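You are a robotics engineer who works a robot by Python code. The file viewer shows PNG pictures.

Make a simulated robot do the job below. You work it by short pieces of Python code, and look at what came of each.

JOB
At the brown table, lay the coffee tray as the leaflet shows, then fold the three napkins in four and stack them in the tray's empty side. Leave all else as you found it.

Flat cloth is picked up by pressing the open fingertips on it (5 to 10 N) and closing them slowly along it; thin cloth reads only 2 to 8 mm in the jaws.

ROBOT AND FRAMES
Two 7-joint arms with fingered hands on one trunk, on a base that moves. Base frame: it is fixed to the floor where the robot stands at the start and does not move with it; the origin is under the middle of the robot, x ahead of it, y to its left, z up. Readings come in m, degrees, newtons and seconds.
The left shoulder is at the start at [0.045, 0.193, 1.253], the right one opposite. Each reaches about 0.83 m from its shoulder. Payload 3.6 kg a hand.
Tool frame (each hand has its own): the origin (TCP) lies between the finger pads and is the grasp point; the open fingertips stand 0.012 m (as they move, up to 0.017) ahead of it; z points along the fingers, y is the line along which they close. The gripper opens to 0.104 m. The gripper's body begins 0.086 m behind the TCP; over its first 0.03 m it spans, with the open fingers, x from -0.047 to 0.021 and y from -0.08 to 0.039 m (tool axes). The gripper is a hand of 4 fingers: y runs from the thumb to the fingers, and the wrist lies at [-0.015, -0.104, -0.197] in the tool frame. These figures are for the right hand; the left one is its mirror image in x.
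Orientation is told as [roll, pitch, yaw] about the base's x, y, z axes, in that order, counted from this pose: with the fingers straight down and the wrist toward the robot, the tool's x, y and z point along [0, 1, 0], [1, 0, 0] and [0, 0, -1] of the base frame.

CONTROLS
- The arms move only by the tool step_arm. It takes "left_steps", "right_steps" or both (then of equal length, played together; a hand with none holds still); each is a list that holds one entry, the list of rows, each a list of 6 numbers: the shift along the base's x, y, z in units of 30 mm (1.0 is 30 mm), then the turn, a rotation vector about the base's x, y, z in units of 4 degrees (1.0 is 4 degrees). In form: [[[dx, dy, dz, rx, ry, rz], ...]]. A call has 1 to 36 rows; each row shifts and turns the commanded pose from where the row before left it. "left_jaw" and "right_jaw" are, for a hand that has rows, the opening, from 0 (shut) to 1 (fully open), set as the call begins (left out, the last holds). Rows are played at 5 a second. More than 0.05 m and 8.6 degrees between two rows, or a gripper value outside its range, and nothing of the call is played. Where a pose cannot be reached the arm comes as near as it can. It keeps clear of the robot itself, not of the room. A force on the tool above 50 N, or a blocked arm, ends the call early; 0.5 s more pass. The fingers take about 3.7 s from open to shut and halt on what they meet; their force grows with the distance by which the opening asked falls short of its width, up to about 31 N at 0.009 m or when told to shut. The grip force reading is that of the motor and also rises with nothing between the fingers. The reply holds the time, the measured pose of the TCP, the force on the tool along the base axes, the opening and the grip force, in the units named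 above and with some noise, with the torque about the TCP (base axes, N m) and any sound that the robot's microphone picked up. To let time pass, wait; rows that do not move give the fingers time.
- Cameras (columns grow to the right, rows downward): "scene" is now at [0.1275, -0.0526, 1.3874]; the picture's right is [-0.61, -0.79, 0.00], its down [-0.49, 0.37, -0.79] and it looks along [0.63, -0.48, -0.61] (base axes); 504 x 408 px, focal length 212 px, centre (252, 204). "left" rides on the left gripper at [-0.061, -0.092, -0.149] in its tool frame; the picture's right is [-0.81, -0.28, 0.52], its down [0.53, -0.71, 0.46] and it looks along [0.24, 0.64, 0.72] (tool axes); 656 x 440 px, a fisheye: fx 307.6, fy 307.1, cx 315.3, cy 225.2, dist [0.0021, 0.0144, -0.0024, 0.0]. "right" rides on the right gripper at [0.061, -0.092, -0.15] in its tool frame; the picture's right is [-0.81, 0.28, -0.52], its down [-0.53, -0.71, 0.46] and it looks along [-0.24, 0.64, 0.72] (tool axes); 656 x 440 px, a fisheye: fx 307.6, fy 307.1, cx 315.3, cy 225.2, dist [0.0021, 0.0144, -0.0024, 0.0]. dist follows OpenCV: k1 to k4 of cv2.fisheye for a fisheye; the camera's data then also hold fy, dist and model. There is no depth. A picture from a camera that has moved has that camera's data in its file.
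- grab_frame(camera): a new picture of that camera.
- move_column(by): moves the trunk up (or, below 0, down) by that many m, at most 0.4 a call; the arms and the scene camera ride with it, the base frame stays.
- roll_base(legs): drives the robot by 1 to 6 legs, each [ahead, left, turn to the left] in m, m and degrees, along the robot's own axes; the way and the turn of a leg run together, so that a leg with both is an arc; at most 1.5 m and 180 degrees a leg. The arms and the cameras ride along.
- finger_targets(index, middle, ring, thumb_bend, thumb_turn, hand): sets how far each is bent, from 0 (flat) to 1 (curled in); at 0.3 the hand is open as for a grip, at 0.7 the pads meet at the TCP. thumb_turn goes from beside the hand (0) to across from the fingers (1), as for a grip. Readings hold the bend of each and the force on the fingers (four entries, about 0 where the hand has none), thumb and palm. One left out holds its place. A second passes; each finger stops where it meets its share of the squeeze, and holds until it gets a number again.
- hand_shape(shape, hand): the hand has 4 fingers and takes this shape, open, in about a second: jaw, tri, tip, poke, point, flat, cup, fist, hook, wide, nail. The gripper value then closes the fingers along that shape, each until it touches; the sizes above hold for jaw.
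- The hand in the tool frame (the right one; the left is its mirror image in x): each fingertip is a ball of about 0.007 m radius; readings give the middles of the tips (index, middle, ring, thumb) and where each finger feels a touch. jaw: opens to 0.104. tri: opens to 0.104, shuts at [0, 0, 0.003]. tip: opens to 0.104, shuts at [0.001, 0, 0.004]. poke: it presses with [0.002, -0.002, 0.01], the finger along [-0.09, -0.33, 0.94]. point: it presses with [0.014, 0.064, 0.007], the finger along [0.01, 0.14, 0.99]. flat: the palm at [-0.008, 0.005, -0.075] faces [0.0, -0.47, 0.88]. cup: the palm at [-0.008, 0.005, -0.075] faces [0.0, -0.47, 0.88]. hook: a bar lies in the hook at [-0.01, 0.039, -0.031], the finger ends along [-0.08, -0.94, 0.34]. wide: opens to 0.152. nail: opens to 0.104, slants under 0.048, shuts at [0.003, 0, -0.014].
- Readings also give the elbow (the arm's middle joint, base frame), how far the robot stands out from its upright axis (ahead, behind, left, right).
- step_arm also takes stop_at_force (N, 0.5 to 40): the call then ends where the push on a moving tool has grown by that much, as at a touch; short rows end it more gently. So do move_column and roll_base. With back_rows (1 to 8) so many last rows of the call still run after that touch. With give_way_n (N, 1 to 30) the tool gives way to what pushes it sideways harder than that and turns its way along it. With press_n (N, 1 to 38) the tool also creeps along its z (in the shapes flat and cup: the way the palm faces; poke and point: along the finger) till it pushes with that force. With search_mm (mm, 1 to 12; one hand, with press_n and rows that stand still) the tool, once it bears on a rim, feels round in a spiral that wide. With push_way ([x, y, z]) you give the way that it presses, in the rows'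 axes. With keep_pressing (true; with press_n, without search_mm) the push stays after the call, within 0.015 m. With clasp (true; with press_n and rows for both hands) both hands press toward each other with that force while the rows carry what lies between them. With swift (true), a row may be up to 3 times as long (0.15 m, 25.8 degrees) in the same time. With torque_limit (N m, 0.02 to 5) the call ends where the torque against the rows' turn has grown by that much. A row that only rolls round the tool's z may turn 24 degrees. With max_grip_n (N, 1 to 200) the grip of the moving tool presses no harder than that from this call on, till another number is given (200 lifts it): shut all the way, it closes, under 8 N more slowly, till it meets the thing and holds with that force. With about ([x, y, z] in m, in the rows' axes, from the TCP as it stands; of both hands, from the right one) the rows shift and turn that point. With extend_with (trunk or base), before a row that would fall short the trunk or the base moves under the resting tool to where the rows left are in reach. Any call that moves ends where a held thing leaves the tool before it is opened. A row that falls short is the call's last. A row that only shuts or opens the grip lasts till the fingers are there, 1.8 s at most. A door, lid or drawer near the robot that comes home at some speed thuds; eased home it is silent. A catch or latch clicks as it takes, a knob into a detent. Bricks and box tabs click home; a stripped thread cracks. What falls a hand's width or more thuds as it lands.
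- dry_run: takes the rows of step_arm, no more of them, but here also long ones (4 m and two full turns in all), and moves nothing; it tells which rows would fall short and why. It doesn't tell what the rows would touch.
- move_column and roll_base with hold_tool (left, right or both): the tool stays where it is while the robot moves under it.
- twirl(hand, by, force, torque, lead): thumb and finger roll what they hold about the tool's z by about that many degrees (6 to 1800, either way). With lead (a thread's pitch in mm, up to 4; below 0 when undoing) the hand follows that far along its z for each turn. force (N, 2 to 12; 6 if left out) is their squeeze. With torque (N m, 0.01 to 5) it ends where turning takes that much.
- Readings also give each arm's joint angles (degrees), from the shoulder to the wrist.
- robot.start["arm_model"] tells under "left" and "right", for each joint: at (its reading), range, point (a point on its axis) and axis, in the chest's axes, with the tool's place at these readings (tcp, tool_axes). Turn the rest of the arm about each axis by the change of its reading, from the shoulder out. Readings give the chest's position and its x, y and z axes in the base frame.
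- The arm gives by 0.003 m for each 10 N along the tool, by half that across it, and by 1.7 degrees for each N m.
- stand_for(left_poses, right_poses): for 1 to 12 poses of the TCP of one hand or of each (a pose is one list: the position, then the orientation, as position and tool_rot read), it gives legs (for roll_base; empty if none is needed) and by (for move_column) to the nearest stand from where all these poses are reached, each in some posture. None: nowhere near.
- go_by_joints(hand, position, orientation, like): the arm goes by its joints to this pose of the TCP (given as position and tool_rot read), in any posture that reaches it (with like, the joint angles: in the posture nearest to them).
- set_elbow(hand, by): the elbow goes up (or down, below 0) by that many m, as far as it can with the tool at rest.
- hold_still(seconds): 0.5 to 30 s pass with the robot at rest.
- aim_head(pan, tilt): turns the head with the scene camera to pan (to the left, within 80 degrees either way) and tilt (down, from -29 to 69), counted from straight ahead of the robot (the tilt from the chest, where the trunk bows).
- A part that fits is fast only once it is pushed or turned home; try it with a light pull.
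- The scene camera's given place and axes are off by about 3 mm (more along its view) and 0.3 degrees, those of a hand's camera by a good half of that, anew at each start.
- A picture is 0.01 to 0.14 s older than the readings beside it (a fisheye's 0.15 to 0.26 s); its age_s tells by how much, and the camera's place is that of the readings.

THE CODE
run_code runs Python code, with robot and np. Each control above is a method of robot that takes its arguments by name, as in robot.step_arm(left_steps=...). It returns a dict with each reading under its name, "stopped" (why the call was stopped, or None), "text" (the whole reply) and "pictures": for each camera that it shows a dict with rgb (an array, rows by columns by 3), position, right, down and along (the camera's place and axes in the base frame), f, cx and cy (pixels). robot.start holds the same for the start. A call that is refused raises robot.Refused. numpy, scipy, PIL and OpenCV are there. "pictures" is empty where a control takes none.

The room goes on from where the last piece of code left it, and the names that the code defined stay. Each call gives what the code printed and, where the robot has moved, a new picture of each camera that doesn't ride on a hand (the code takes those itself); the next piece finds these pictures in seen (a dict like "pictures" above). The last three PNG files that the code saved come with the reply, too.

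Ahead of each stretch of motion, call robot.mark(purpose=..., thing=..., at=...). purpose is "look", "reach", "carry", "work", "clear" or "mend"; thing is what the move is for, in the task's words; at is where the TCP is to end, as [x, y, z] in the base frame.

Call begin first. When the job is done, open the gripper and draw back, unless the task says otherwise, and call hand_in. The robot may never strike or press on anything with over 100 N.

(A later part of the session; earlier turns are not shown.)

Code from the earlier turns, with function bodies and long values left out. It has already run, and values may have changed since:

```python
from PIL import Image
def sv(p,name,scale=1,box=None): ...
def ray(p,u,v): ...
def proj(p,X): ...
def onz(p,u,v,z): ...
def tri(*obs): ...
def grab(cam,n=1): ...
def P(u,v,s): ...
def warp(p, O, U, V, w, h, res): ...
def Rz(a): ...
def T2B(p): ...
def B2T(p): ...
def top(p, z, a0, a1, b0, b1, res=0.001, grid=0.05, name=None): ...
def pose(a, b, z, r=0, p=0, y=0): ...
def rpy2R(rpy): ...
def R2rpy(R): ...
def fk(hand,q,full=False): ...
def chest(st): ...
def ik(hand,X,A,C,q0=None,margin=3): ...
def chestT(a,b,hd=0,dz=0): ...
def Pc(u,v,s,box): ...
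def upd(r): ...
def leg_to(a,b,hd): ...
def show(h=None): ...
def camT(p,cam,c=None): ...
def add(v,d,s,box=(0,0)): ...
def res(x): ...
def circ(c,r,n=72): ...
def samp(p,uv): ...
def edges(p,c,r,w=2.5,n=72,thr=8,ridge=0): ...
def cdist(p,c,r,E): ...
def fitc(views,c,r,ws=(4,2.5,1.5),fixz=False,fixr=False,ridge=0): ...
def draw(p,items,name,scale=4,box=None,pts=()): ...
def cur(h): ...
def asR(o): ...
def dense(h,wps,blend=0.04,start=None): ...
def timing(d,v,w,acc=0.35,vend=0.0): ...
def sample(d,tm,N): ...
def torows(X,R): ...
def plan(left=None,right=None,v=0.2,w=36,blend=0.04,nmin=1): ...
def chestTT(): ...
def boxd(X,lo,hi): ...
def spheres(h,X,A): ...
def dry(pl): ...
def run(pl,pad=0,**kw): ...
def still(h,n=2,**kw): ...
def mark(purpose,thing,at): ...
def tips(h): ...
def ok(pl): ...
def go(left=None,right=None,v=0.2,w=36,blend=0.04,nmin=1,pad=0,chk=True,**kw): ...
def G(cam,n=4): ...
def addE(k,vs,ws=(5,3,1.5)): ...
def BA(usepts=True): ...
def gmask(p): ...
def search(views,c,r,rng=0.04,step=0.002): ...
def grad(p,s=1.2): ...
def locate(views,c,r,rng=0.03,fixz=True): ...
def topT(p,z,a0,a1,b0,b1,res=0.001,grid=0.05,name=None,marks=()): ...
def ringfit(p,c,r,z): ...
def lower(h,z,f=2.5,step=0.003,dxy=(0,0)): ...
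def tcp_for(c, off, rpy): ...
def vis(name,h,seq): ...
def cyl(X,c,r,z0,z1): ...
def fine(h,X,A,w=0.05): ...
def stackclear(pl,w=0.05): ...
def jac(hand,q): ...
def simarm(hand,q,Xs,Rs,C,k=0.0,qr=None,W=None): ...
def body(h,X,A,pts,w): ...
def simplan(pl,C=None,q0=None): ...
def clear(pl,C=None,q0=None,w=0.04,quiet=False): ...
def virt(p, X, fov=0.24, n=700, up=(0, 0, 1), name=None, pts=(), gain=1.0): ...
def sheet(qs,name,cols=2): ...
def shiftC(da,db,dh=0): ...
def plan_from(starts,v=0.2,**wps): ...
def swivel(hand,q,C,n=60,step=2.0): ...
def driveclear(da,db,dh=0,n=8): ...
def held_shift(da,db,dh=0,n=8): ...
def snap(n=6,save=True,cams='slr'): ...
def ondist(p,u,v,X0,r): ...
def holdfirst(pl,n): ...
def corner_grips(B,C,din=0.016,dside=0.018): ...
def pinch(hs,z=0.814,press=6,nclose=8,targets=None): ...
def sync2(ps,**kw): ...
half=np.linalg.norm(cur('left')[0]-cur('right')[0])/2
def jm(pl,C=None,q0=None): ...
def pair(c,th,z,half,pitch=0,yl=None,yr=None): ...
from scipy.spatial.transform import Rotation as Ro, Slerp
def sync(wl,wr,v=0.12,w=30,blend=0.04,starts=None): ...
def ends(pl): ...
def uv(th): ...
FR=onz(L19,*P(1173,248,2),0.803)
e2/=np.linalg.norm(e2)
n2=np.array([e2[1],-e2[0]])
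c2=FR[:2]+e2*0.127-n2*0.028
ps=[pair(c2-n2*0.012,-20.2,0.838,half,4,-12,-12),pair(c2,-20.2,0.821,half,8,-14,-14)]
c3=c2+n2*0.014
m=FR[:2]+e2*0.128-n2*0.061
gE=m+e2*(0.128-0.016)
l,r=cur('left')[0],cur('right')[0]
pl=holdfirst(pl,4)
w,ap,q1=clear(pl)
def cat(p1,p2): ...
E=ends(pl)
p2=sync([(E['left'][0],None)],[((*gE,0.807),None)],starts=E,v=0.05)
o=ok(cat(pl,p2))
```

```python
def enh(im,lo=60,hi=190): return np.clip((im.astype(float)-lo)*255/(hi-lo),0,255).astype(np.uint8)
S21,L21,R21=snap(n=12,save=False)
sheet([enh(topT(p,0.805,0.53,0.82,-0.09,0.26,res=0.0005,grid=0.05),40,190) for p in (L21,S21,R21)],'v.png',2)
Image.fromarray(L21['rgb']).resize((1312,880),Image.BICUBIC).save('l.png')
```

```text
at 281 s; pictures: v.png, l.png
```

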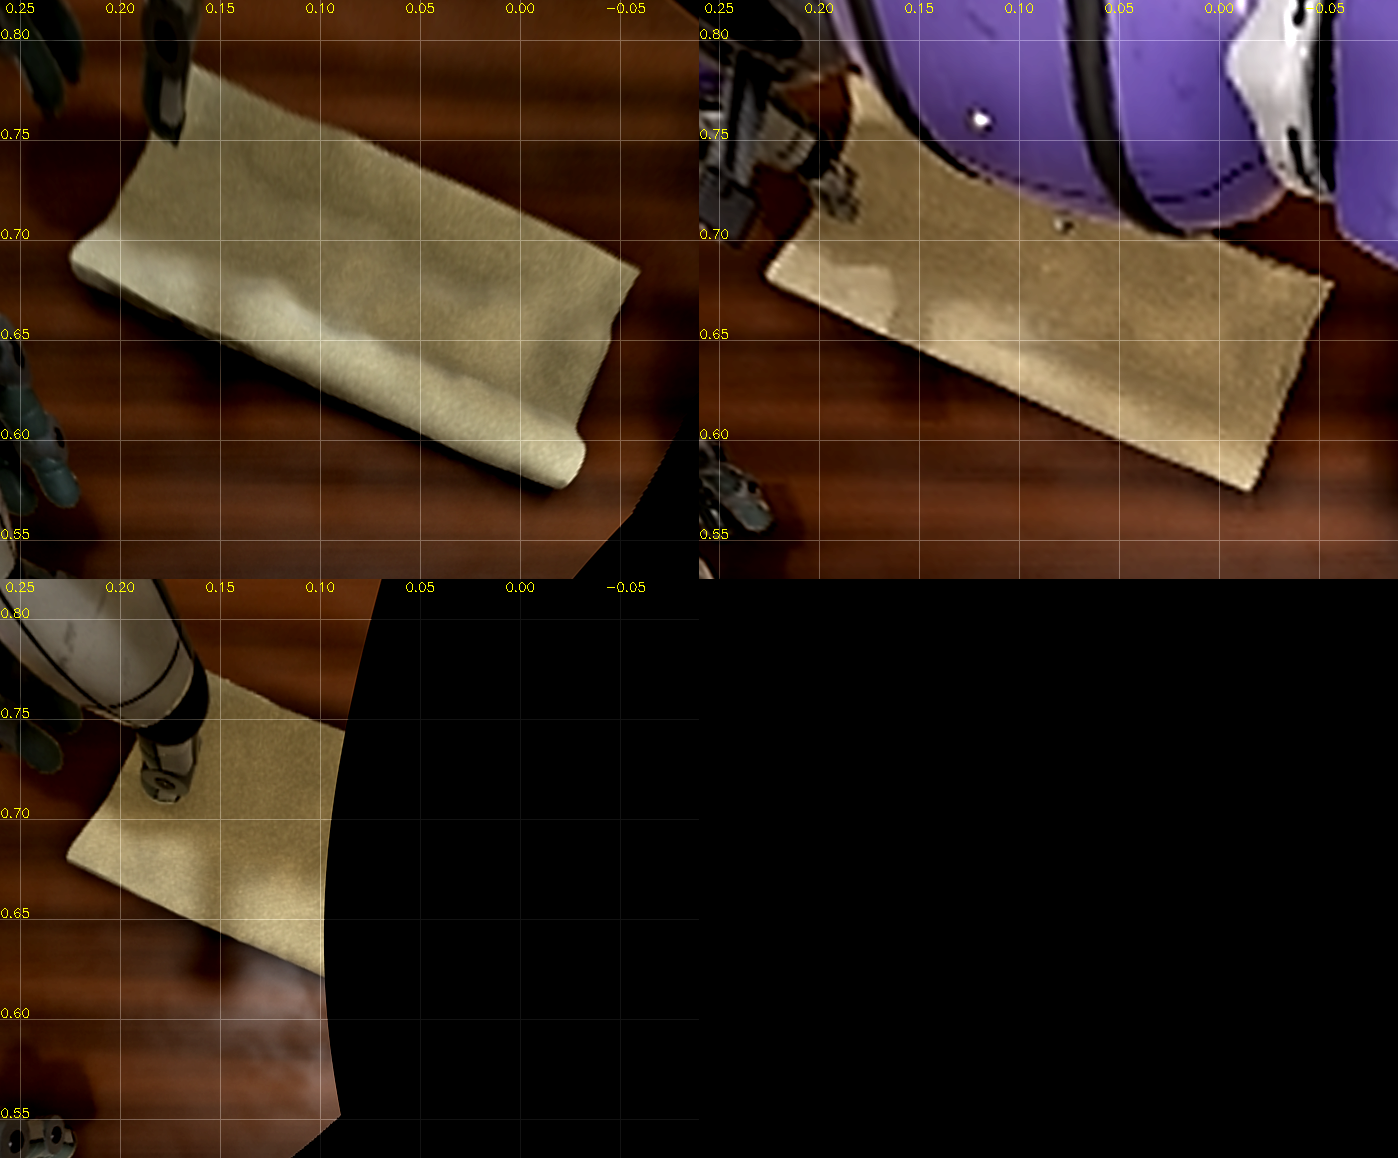

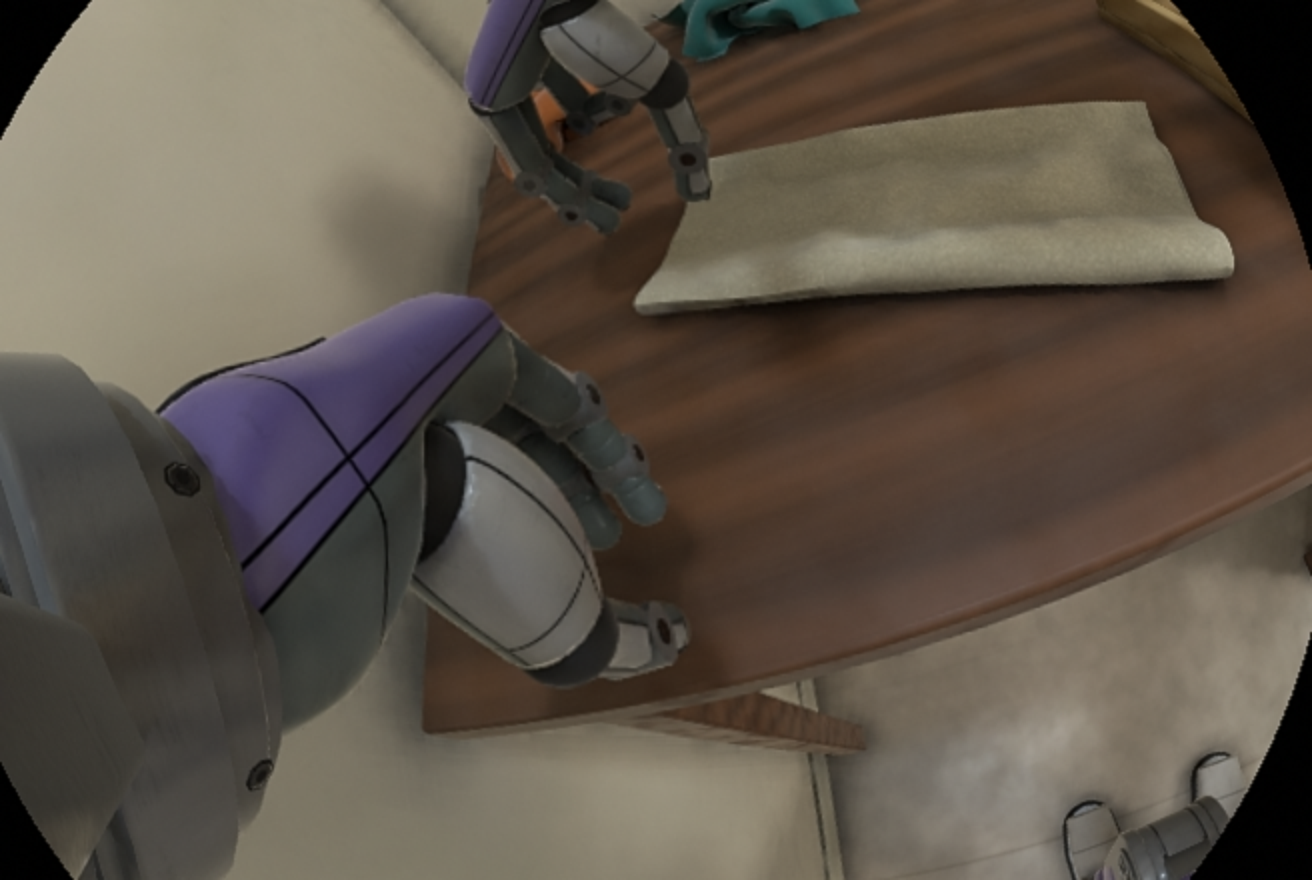

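```python
gE=np.array([0.718,0.184])
p2=sync(None,[((*gE,0.83),None),((*gE,0.807),None)],v=0.05); o=ok(p2); print(o)
if o:
    run(sync(None,[((*gE,0.83),None),((*gE,0.815),None)],v=0.05))
    still('right',3,press_n=6); show('right')
    still('right',8,press_n=6,max_grip_n=20,right_jaw=0); show('right')
    S22,L22,R22=snap(cams='lr')
```

```text
True
["right joints allow a turn about the tool's z of: [0.0, 0.0]"]
['left_mean force: [0.45, -0.22, 0.04]', 'right_mean force: [-0.12, -0.4, 4.16]', "right joints allow a turn about the tool's z of: [0.0, 0.0]"] None
right T [0.7175 0.184  0.8122] [ 0.1  0.2 65.8] w 0.0328 gf 0.1 F [ 0.3 -0.2  6.5] ff [0.0, 0.0, 0.1, 0.0, 0.0, 0.0] el [ 0.53  -0.139  1.103] q [74.5, -24.0, -84.6, 32.3, 62.6, -37.8, -9.9]
base [ 0.2588 -0.1043] -0.1 chest [ 0.2841 -0.1007  1.2617] t 284.0 stop None
['left_mean force: [0.44, -0.07, -0.07]', 'right_mean force: [1.32, -0.56, 5.8]', 'right_touch: [-, [-0.0117, 0.0003, 0.013], -, -]', "right joints allow a turn about the tool's z of: [0.0, 0.0]"] None
right T [0.7177 0.1839 0.8128] [ 0.   0.  65.8] w 0.0 gf 20.2 F [ 1.6 -0.1  5.9] ff [0.0, 2.4, 0.2, 0.0, 0.0, 0.0] el [ 0.532 -0.142  1.103] q [74.5, -23.5, -84.7, 33.4, 61.9, -37.8, -9.1]
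base [ 0.2588 -0.1043] -0.1 chest [ 0.2843 -0.1006  1.2617] t 287.8 stop None
at 288 s; pictures: scene, l.png, r.png
```

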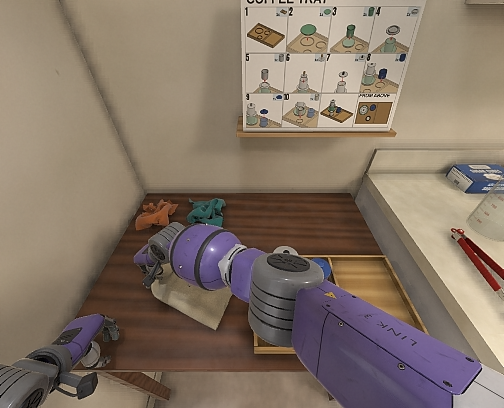

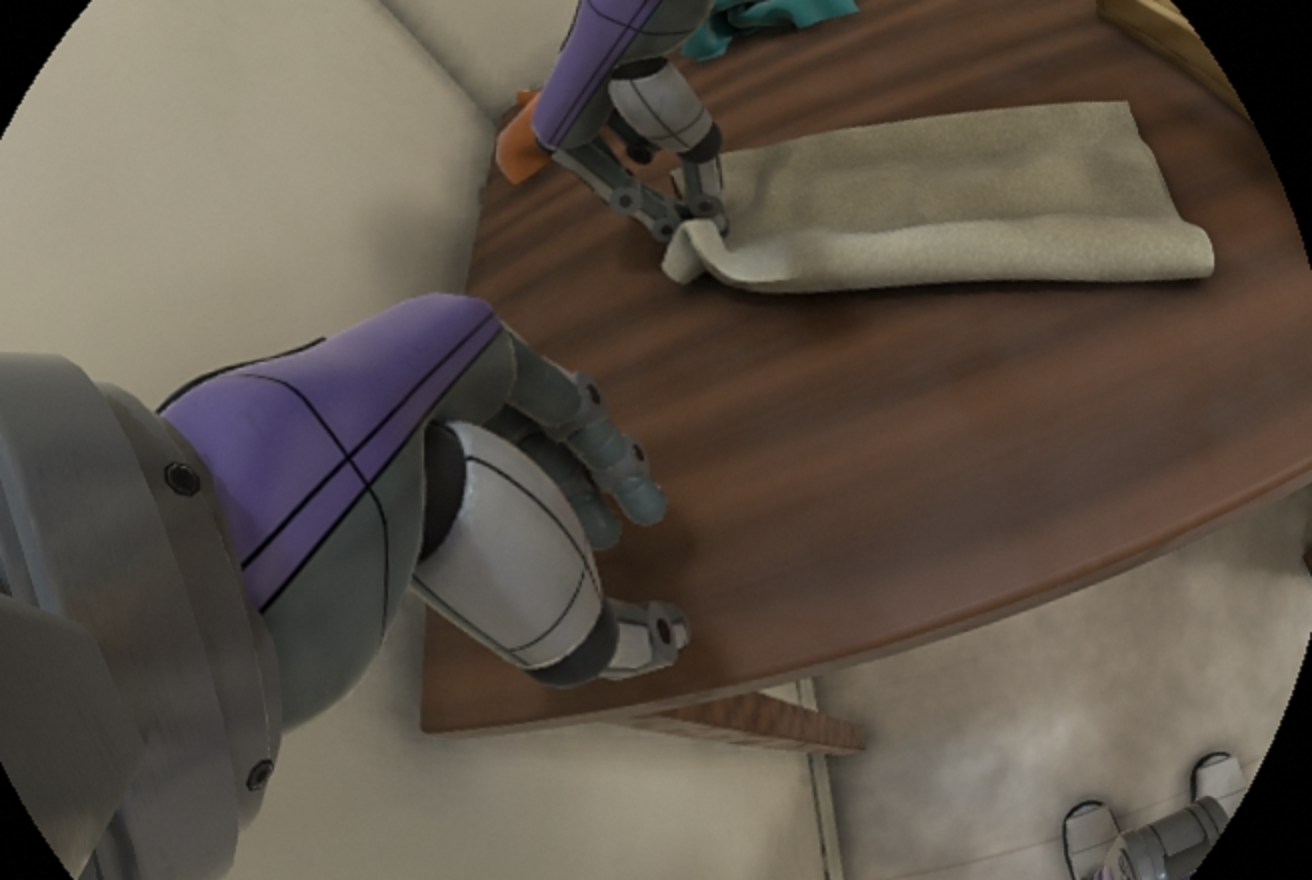

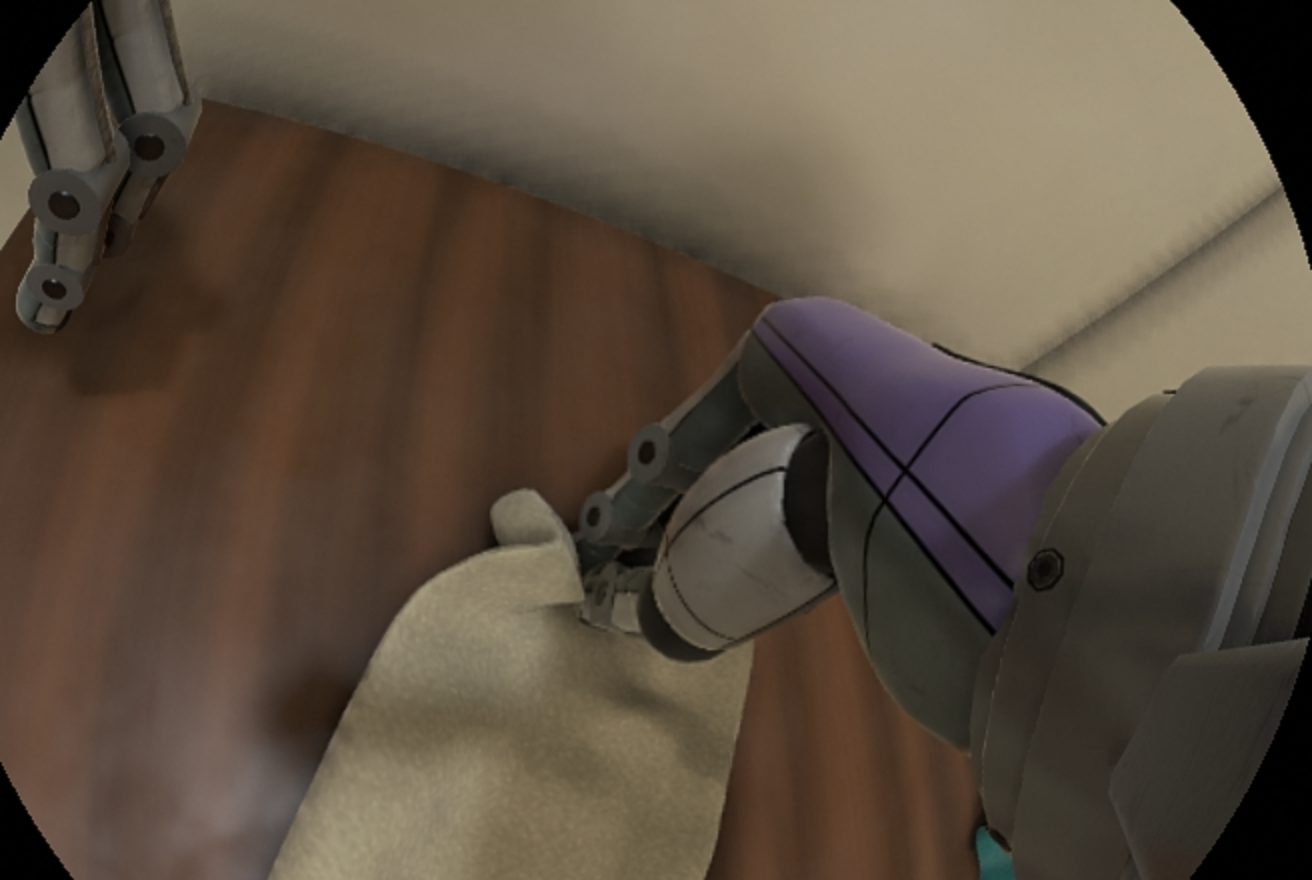

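```python
e3=np.array([0.405,0.914]); g0=cur('right')[0][:2]
pl=sync(None,[((*(g0-e3*0.018),0.855),None),((*(g0-e3*0.06),0.888),None),((*(g0-e3*0.105),0.897),None)],v=0.09,blend=0.03)
w,ap,q1=clear(pl); o=ok(pl); print(w,ap,o,jm(pl))
if w>0.015 and ap>0.02 and o:
    mark('work','beige napkin',(*(g0-e3*0.21),0.825))
    run(pl,pad=2); show('right')
    S23,L23,R23=snap()
```

```text
right 10 rows; near: {} jmargin -0 (j2 row 0) end el [ 0.58 -0.29  1.11] q [ 80.   6. -86.  88.  50. -55.  20.]
0.081 0.0771805171123174 True {'right': -0.0}
['left_mean force: [0.4, 0.0, -0.2]', 'right_mean force: [0.14, -0.08, 0.21]', "right joints allow a turn about the tool's z of: [100.0, -80.0]"]
right T [0.6746 0.0873 0.8936] [ 0.   0.  65.8] w 0.0 gf 19.3 F [0.2 0.1 0. ] ff [0.0, 0.0, 0.0, 0.0, 0.0, 0.0] el [ 0.577 -0.295  1.102] q [79.3, 5.7, -85.2, 88.5, 49.1, -55.2, 19.1]
base [ 0.2588 -0.1043] -0.1 chest [ 0.2847 -0.1003  1.2613] t 290.3 stop None
at 290 s; pictures: scene, s.png, l.png, r.png
```

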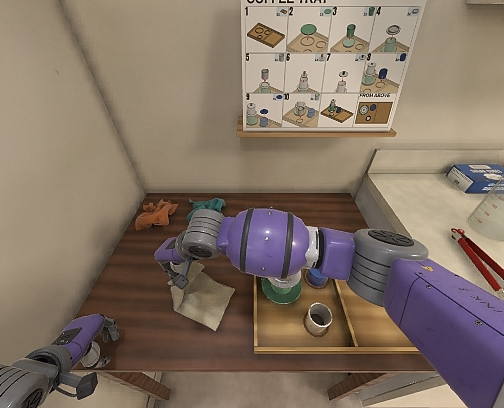

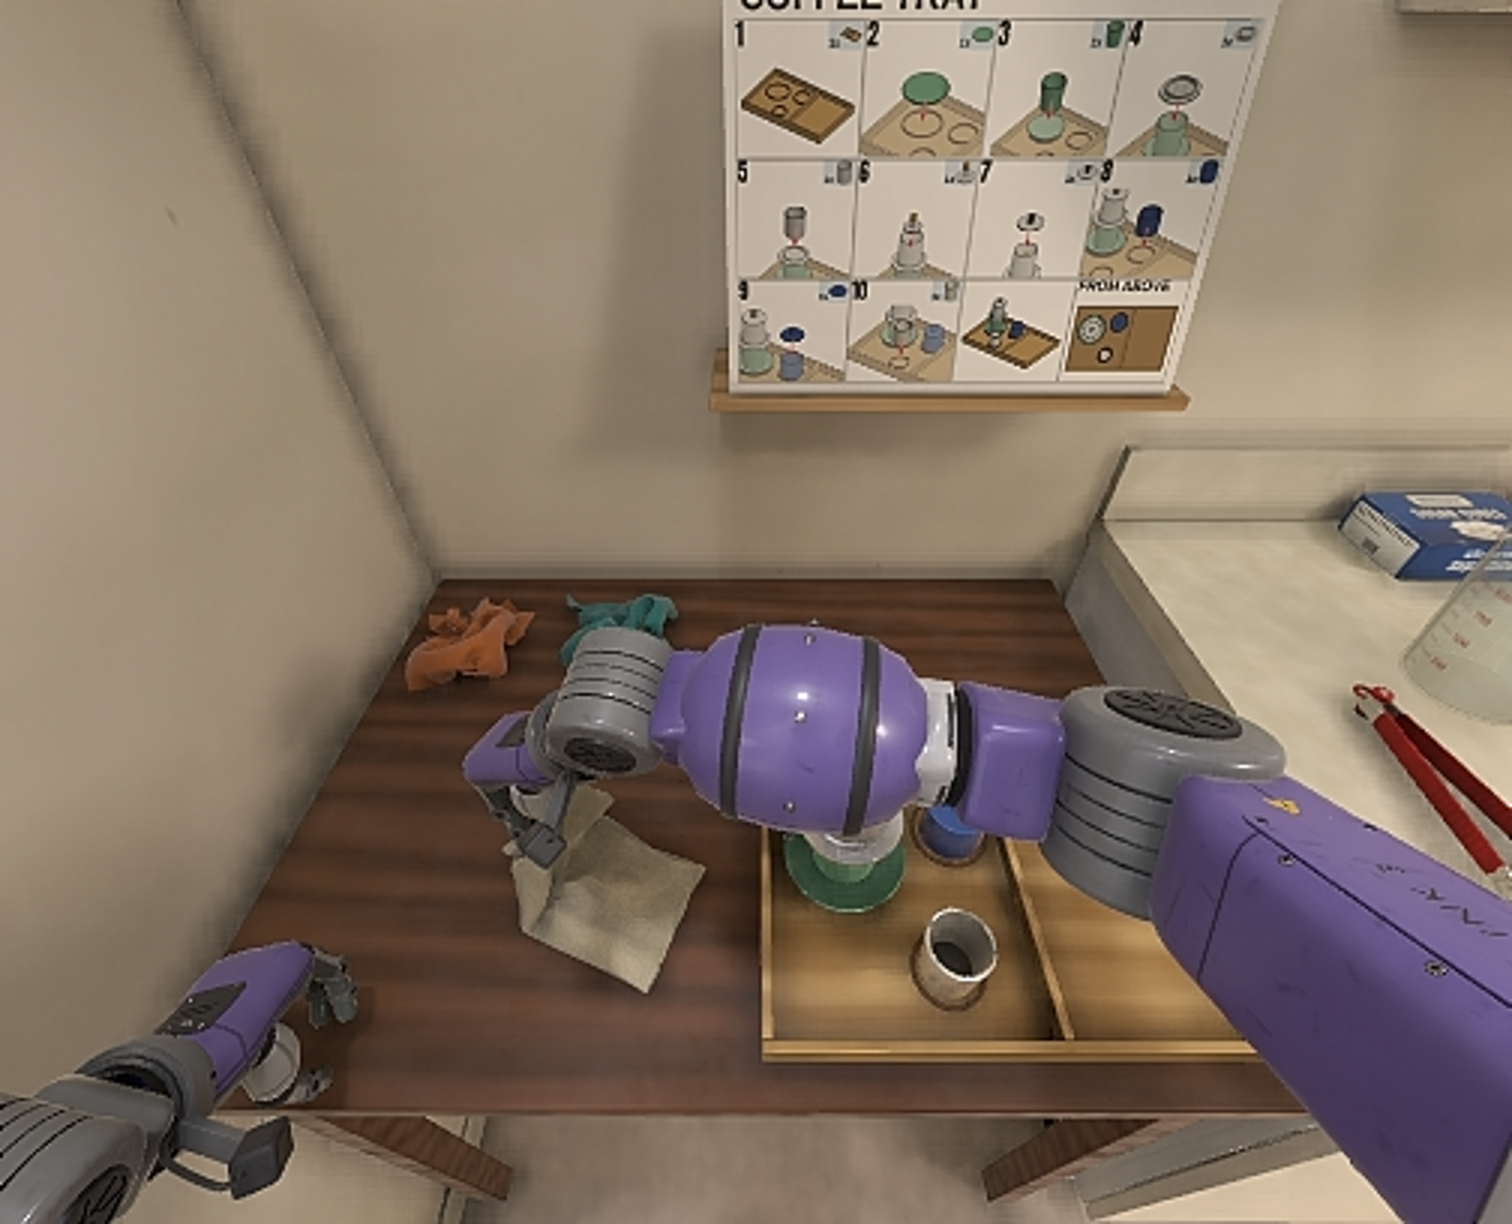

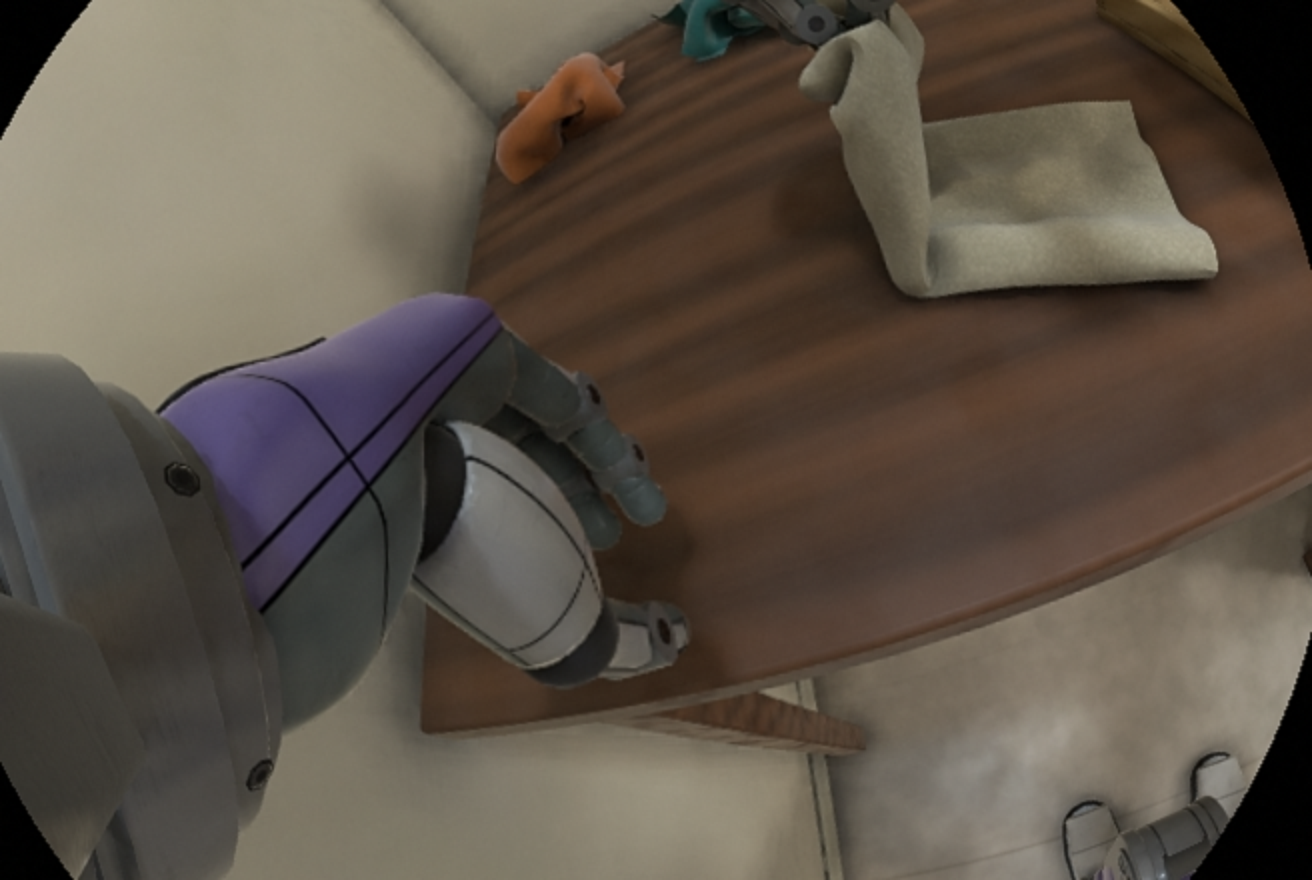

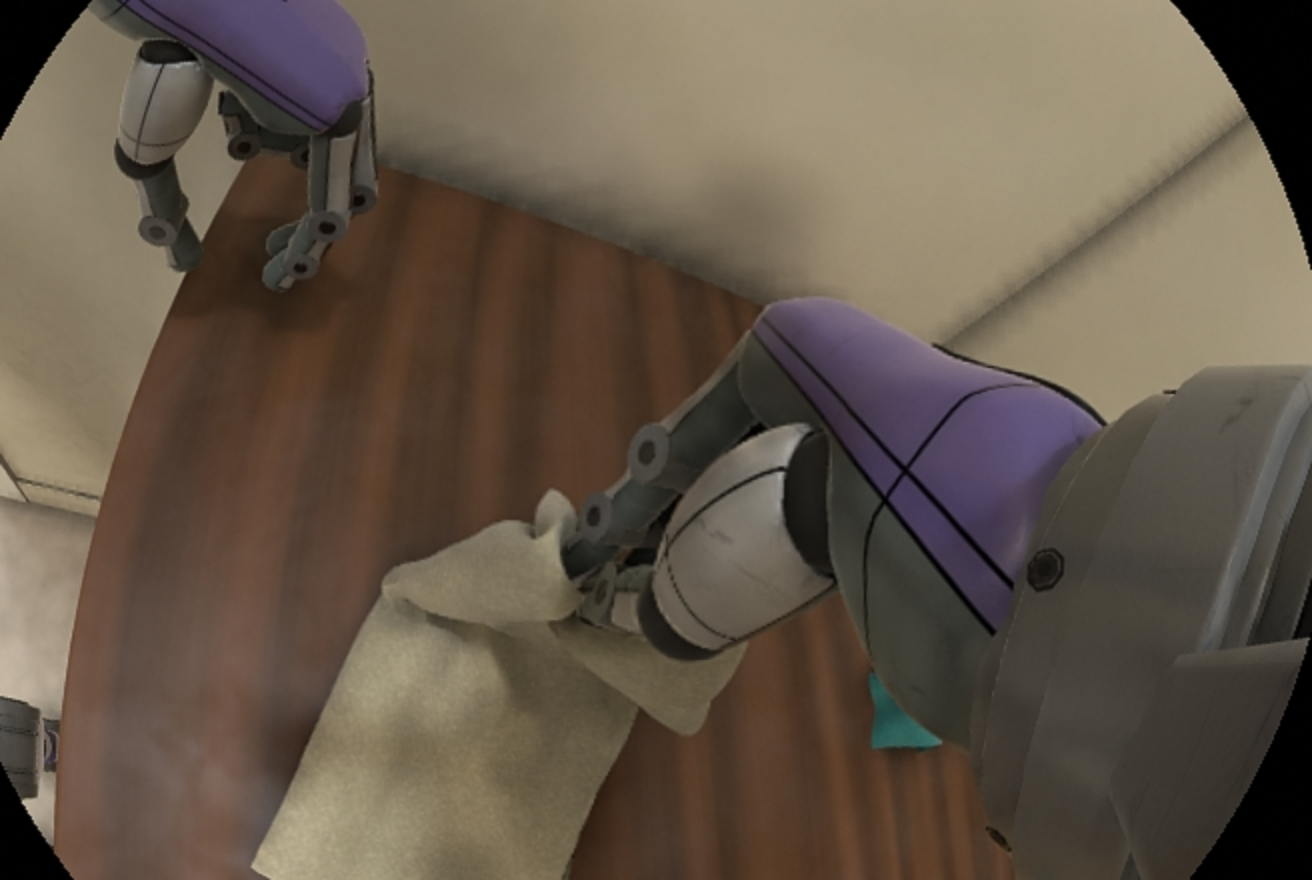

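```python
X=[0.69,0.07,0.855]
sheet([virt(S23,X,0.2,600,gain=1.1),virt(L23,X,0.2,600,gain=1.2),virt(R23,X,0.2,600,gain=1.2)],'v.png',3)
print(tri((S23,*P(612,799,3)),(R23,*P(692,735,2))))
print(tri((S23,*P(612,799,3)),(R23,*P(692,735,2)),(L23,*P(922,45,2))))
for u in ((706,871),(648,992),(522,930)): print(onz(S23,*P(*u,3),0.807))
```

```text
(array([0.7198, 0.0372, 0.8614]), [0.0008, 0.0008])
(array([0.7271, 0.0388, 0.8501]), [0.0014, 0.0019, 0.001])
[ 0.6771 -0.0501  0.807 ]
[ 0.5753 -0.0094  0.807 ]
[0.6233 0.107  0.807 ]
at 290 s; pictures: v.png
```

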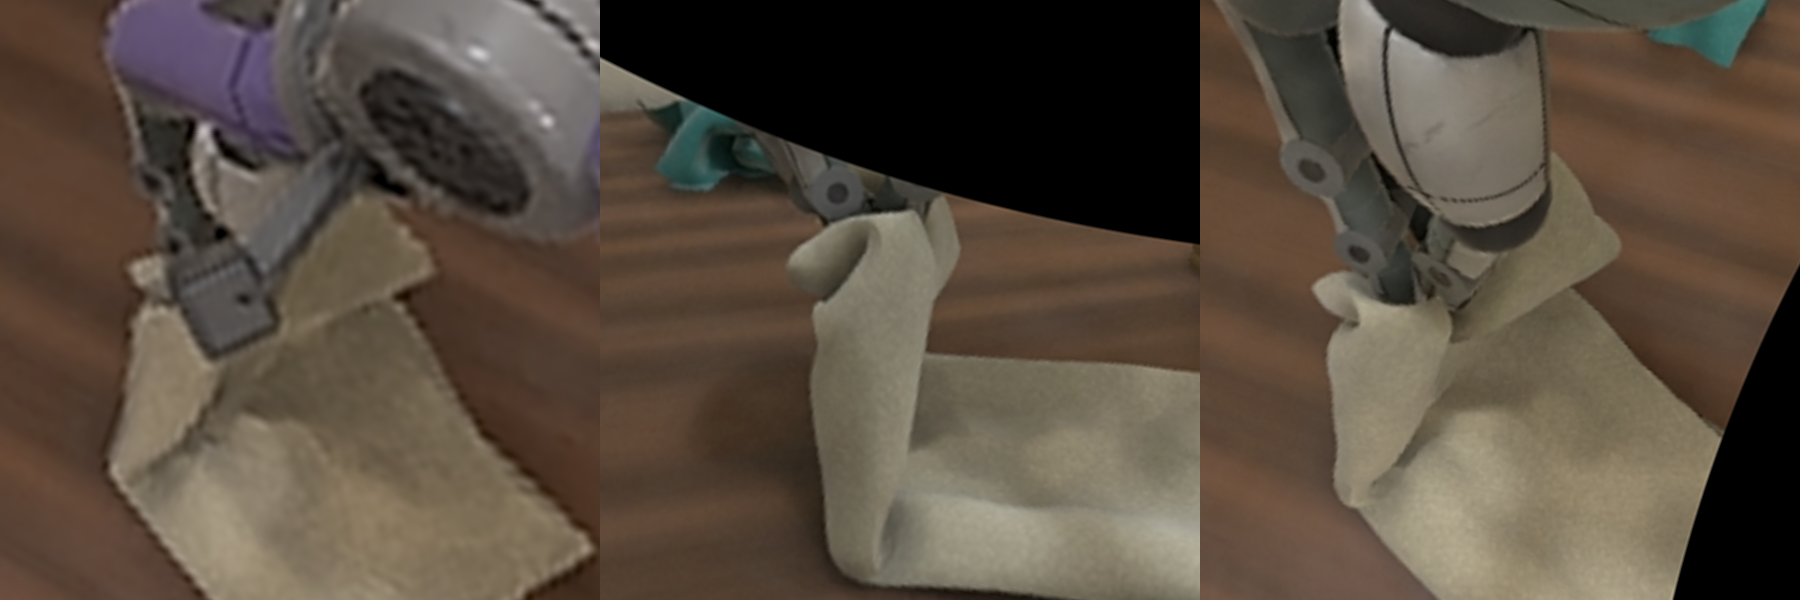

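```python
pl=sync(None,[((*(g0-e3*0.155),0.885),(0,-4,66)),((*(g0-e3*0.20),0.86),(0,-8,66)),((*(g0-e3*0.213),0.832),(0,-10,66))],v=0.09,blend=0.03)
w,ap,q1=clear(pl); o=ok(pl); print(w,ap,o,jm(pl))
if w>0.015 and ap>0.02 and o:
    run(pl,pad=2); show('right')
    S24,L24,R24=snap(cams='lr')
    X=[0.66,0.03,0.82]
    sheet([virt(S24,X,0.22,600,gain=1.1),virt(L24,X,0.22,600,gain=1.2),virt(R24,X,0.22,600,gain=1.2)],'v.png',3)
```

```text
right 9 rows; near: {'set': (0.028, 9, 'hand')} jmargin 29 (j2 row 0) end el [ 0.51 -0.42  1.06] q [ 66.  29. -87. 106.  33. -39.  21.]
0.028 0.11285321773991114 True {'right': 29.0}
['left_mean force: [0.42, -0.26, -0.25]', 'right_mean force: [0.29, -0.13, 0.2]', "right joints allow a turn about the tool's z of: [120.0, -20.0]"]
right T [ 0.6315 -0.0105  0.8319] [ 0.2 -9.9 66.1] w 0.0 gf 19.9 F [ 0.2 -0.   0.4] ff [0.0, 0.1, 0.1, 0.0, 0.1, 0.0] el [ 0.514 -0.416  1.059] q [65.5, 28.5, -86.9, 106.1, 33.7, -38.5, 20.7]
base [ 0.2588 -0.1043] -0.1 chest [ 0.2845 -0.1003  1.2618] t 292.6 stop None
at 293 s; pictures: scene, l.png, r.png, v.png
```

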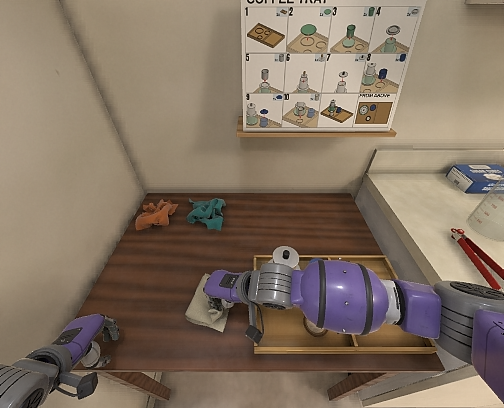

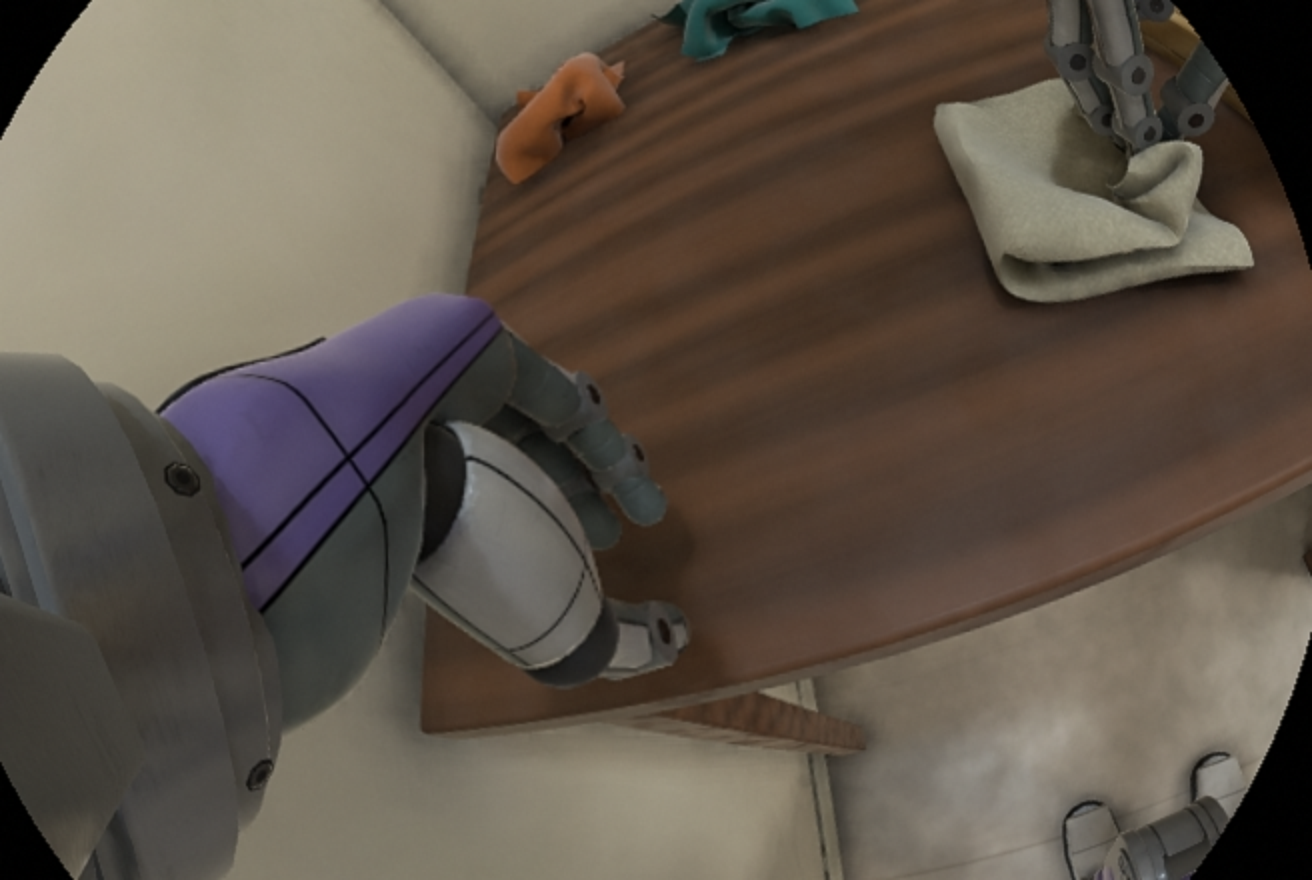

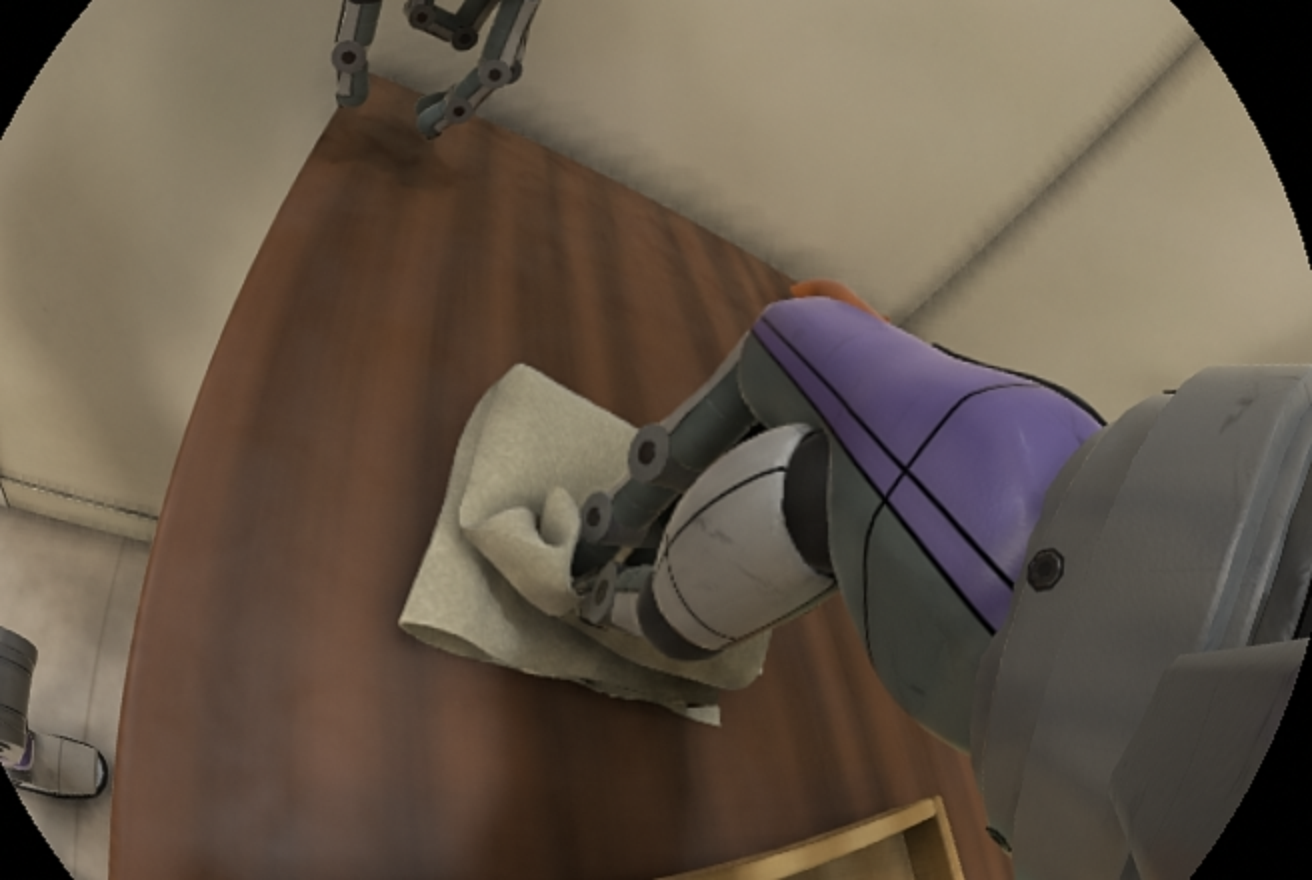

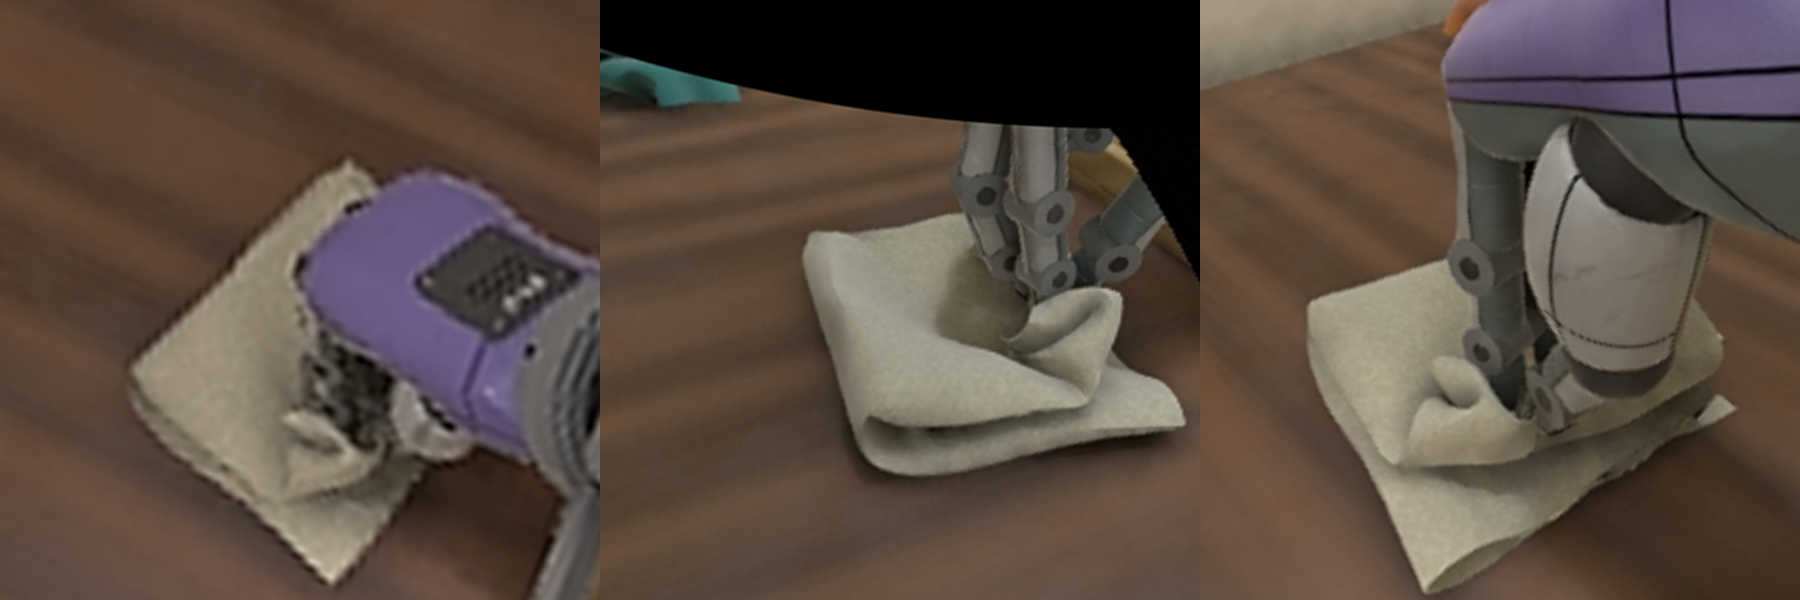

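```python
r=cur('right')[0]
pl=sync(None,[((*(r[:2]-e3*0.014),0.842),(0,-5,66)),((*(r[:2]-e3*0.022),0.878),(0,0,66))],v=0.06,blend=0.02)
pl=holdfirst(pl,4)
w,ap,q1=clear(pl); o=ok(pl); print(w,ap,o,jm(pl))
if w>0.015 and ap>0.02 and o:
    mark('clear','beige napkin',(*(r[:2]-e3*0.022),0.878))
    run(pl,pad=3,right_jaw=0.38); show('right')
    S25,L25,R25=snap(cams='lr')
    X=[0.66,0.03,0.82]
    sheet([virt(S25,X,0.22,600,gain=1.1),virt(L25,X,0.22,600,gain=1.2),virt(R25,X,0.22,600,gain=1.2)],'v.png',3)
```

```text
right 11 rows; near: {'set': (0.028, 4, 'hand')} jmargin 30 (j4 row 11) end el [ 0.54 -0.42  1.09] q [ 74.  29. -87. 114.  43. -55.  23.]
0.028 0.1719304377001829 True {'right': 30.0}
['left_mean force: [0.45, -0.23, -0.24]', 'right_mean force: [0.18, -0.16, 0.11]', "right joints allow a turn about the tool's z of: [100.0, -190.0]"]
right T [ 0.6229 -0.031   0.8777] [-0.3  0.  66. ] w 0.0394 gf 0.0 F [ 0.2 -0.2  0. ] ff [0.1, 0.1, 0.0, 0.0, 0.1, 0.0] el [ 0.54  -0.416  1.091] q [73.7, 28.4, -86.4, 113.7, 43.0, -55.3, 22.4]
base [ 0.2588 -0.1043] -0.1 chest [ 0.2844 -0.1005  1.2618] t 296.4 stop None
at 296 s; pictures: scene, l.png, r.png, v.png
```

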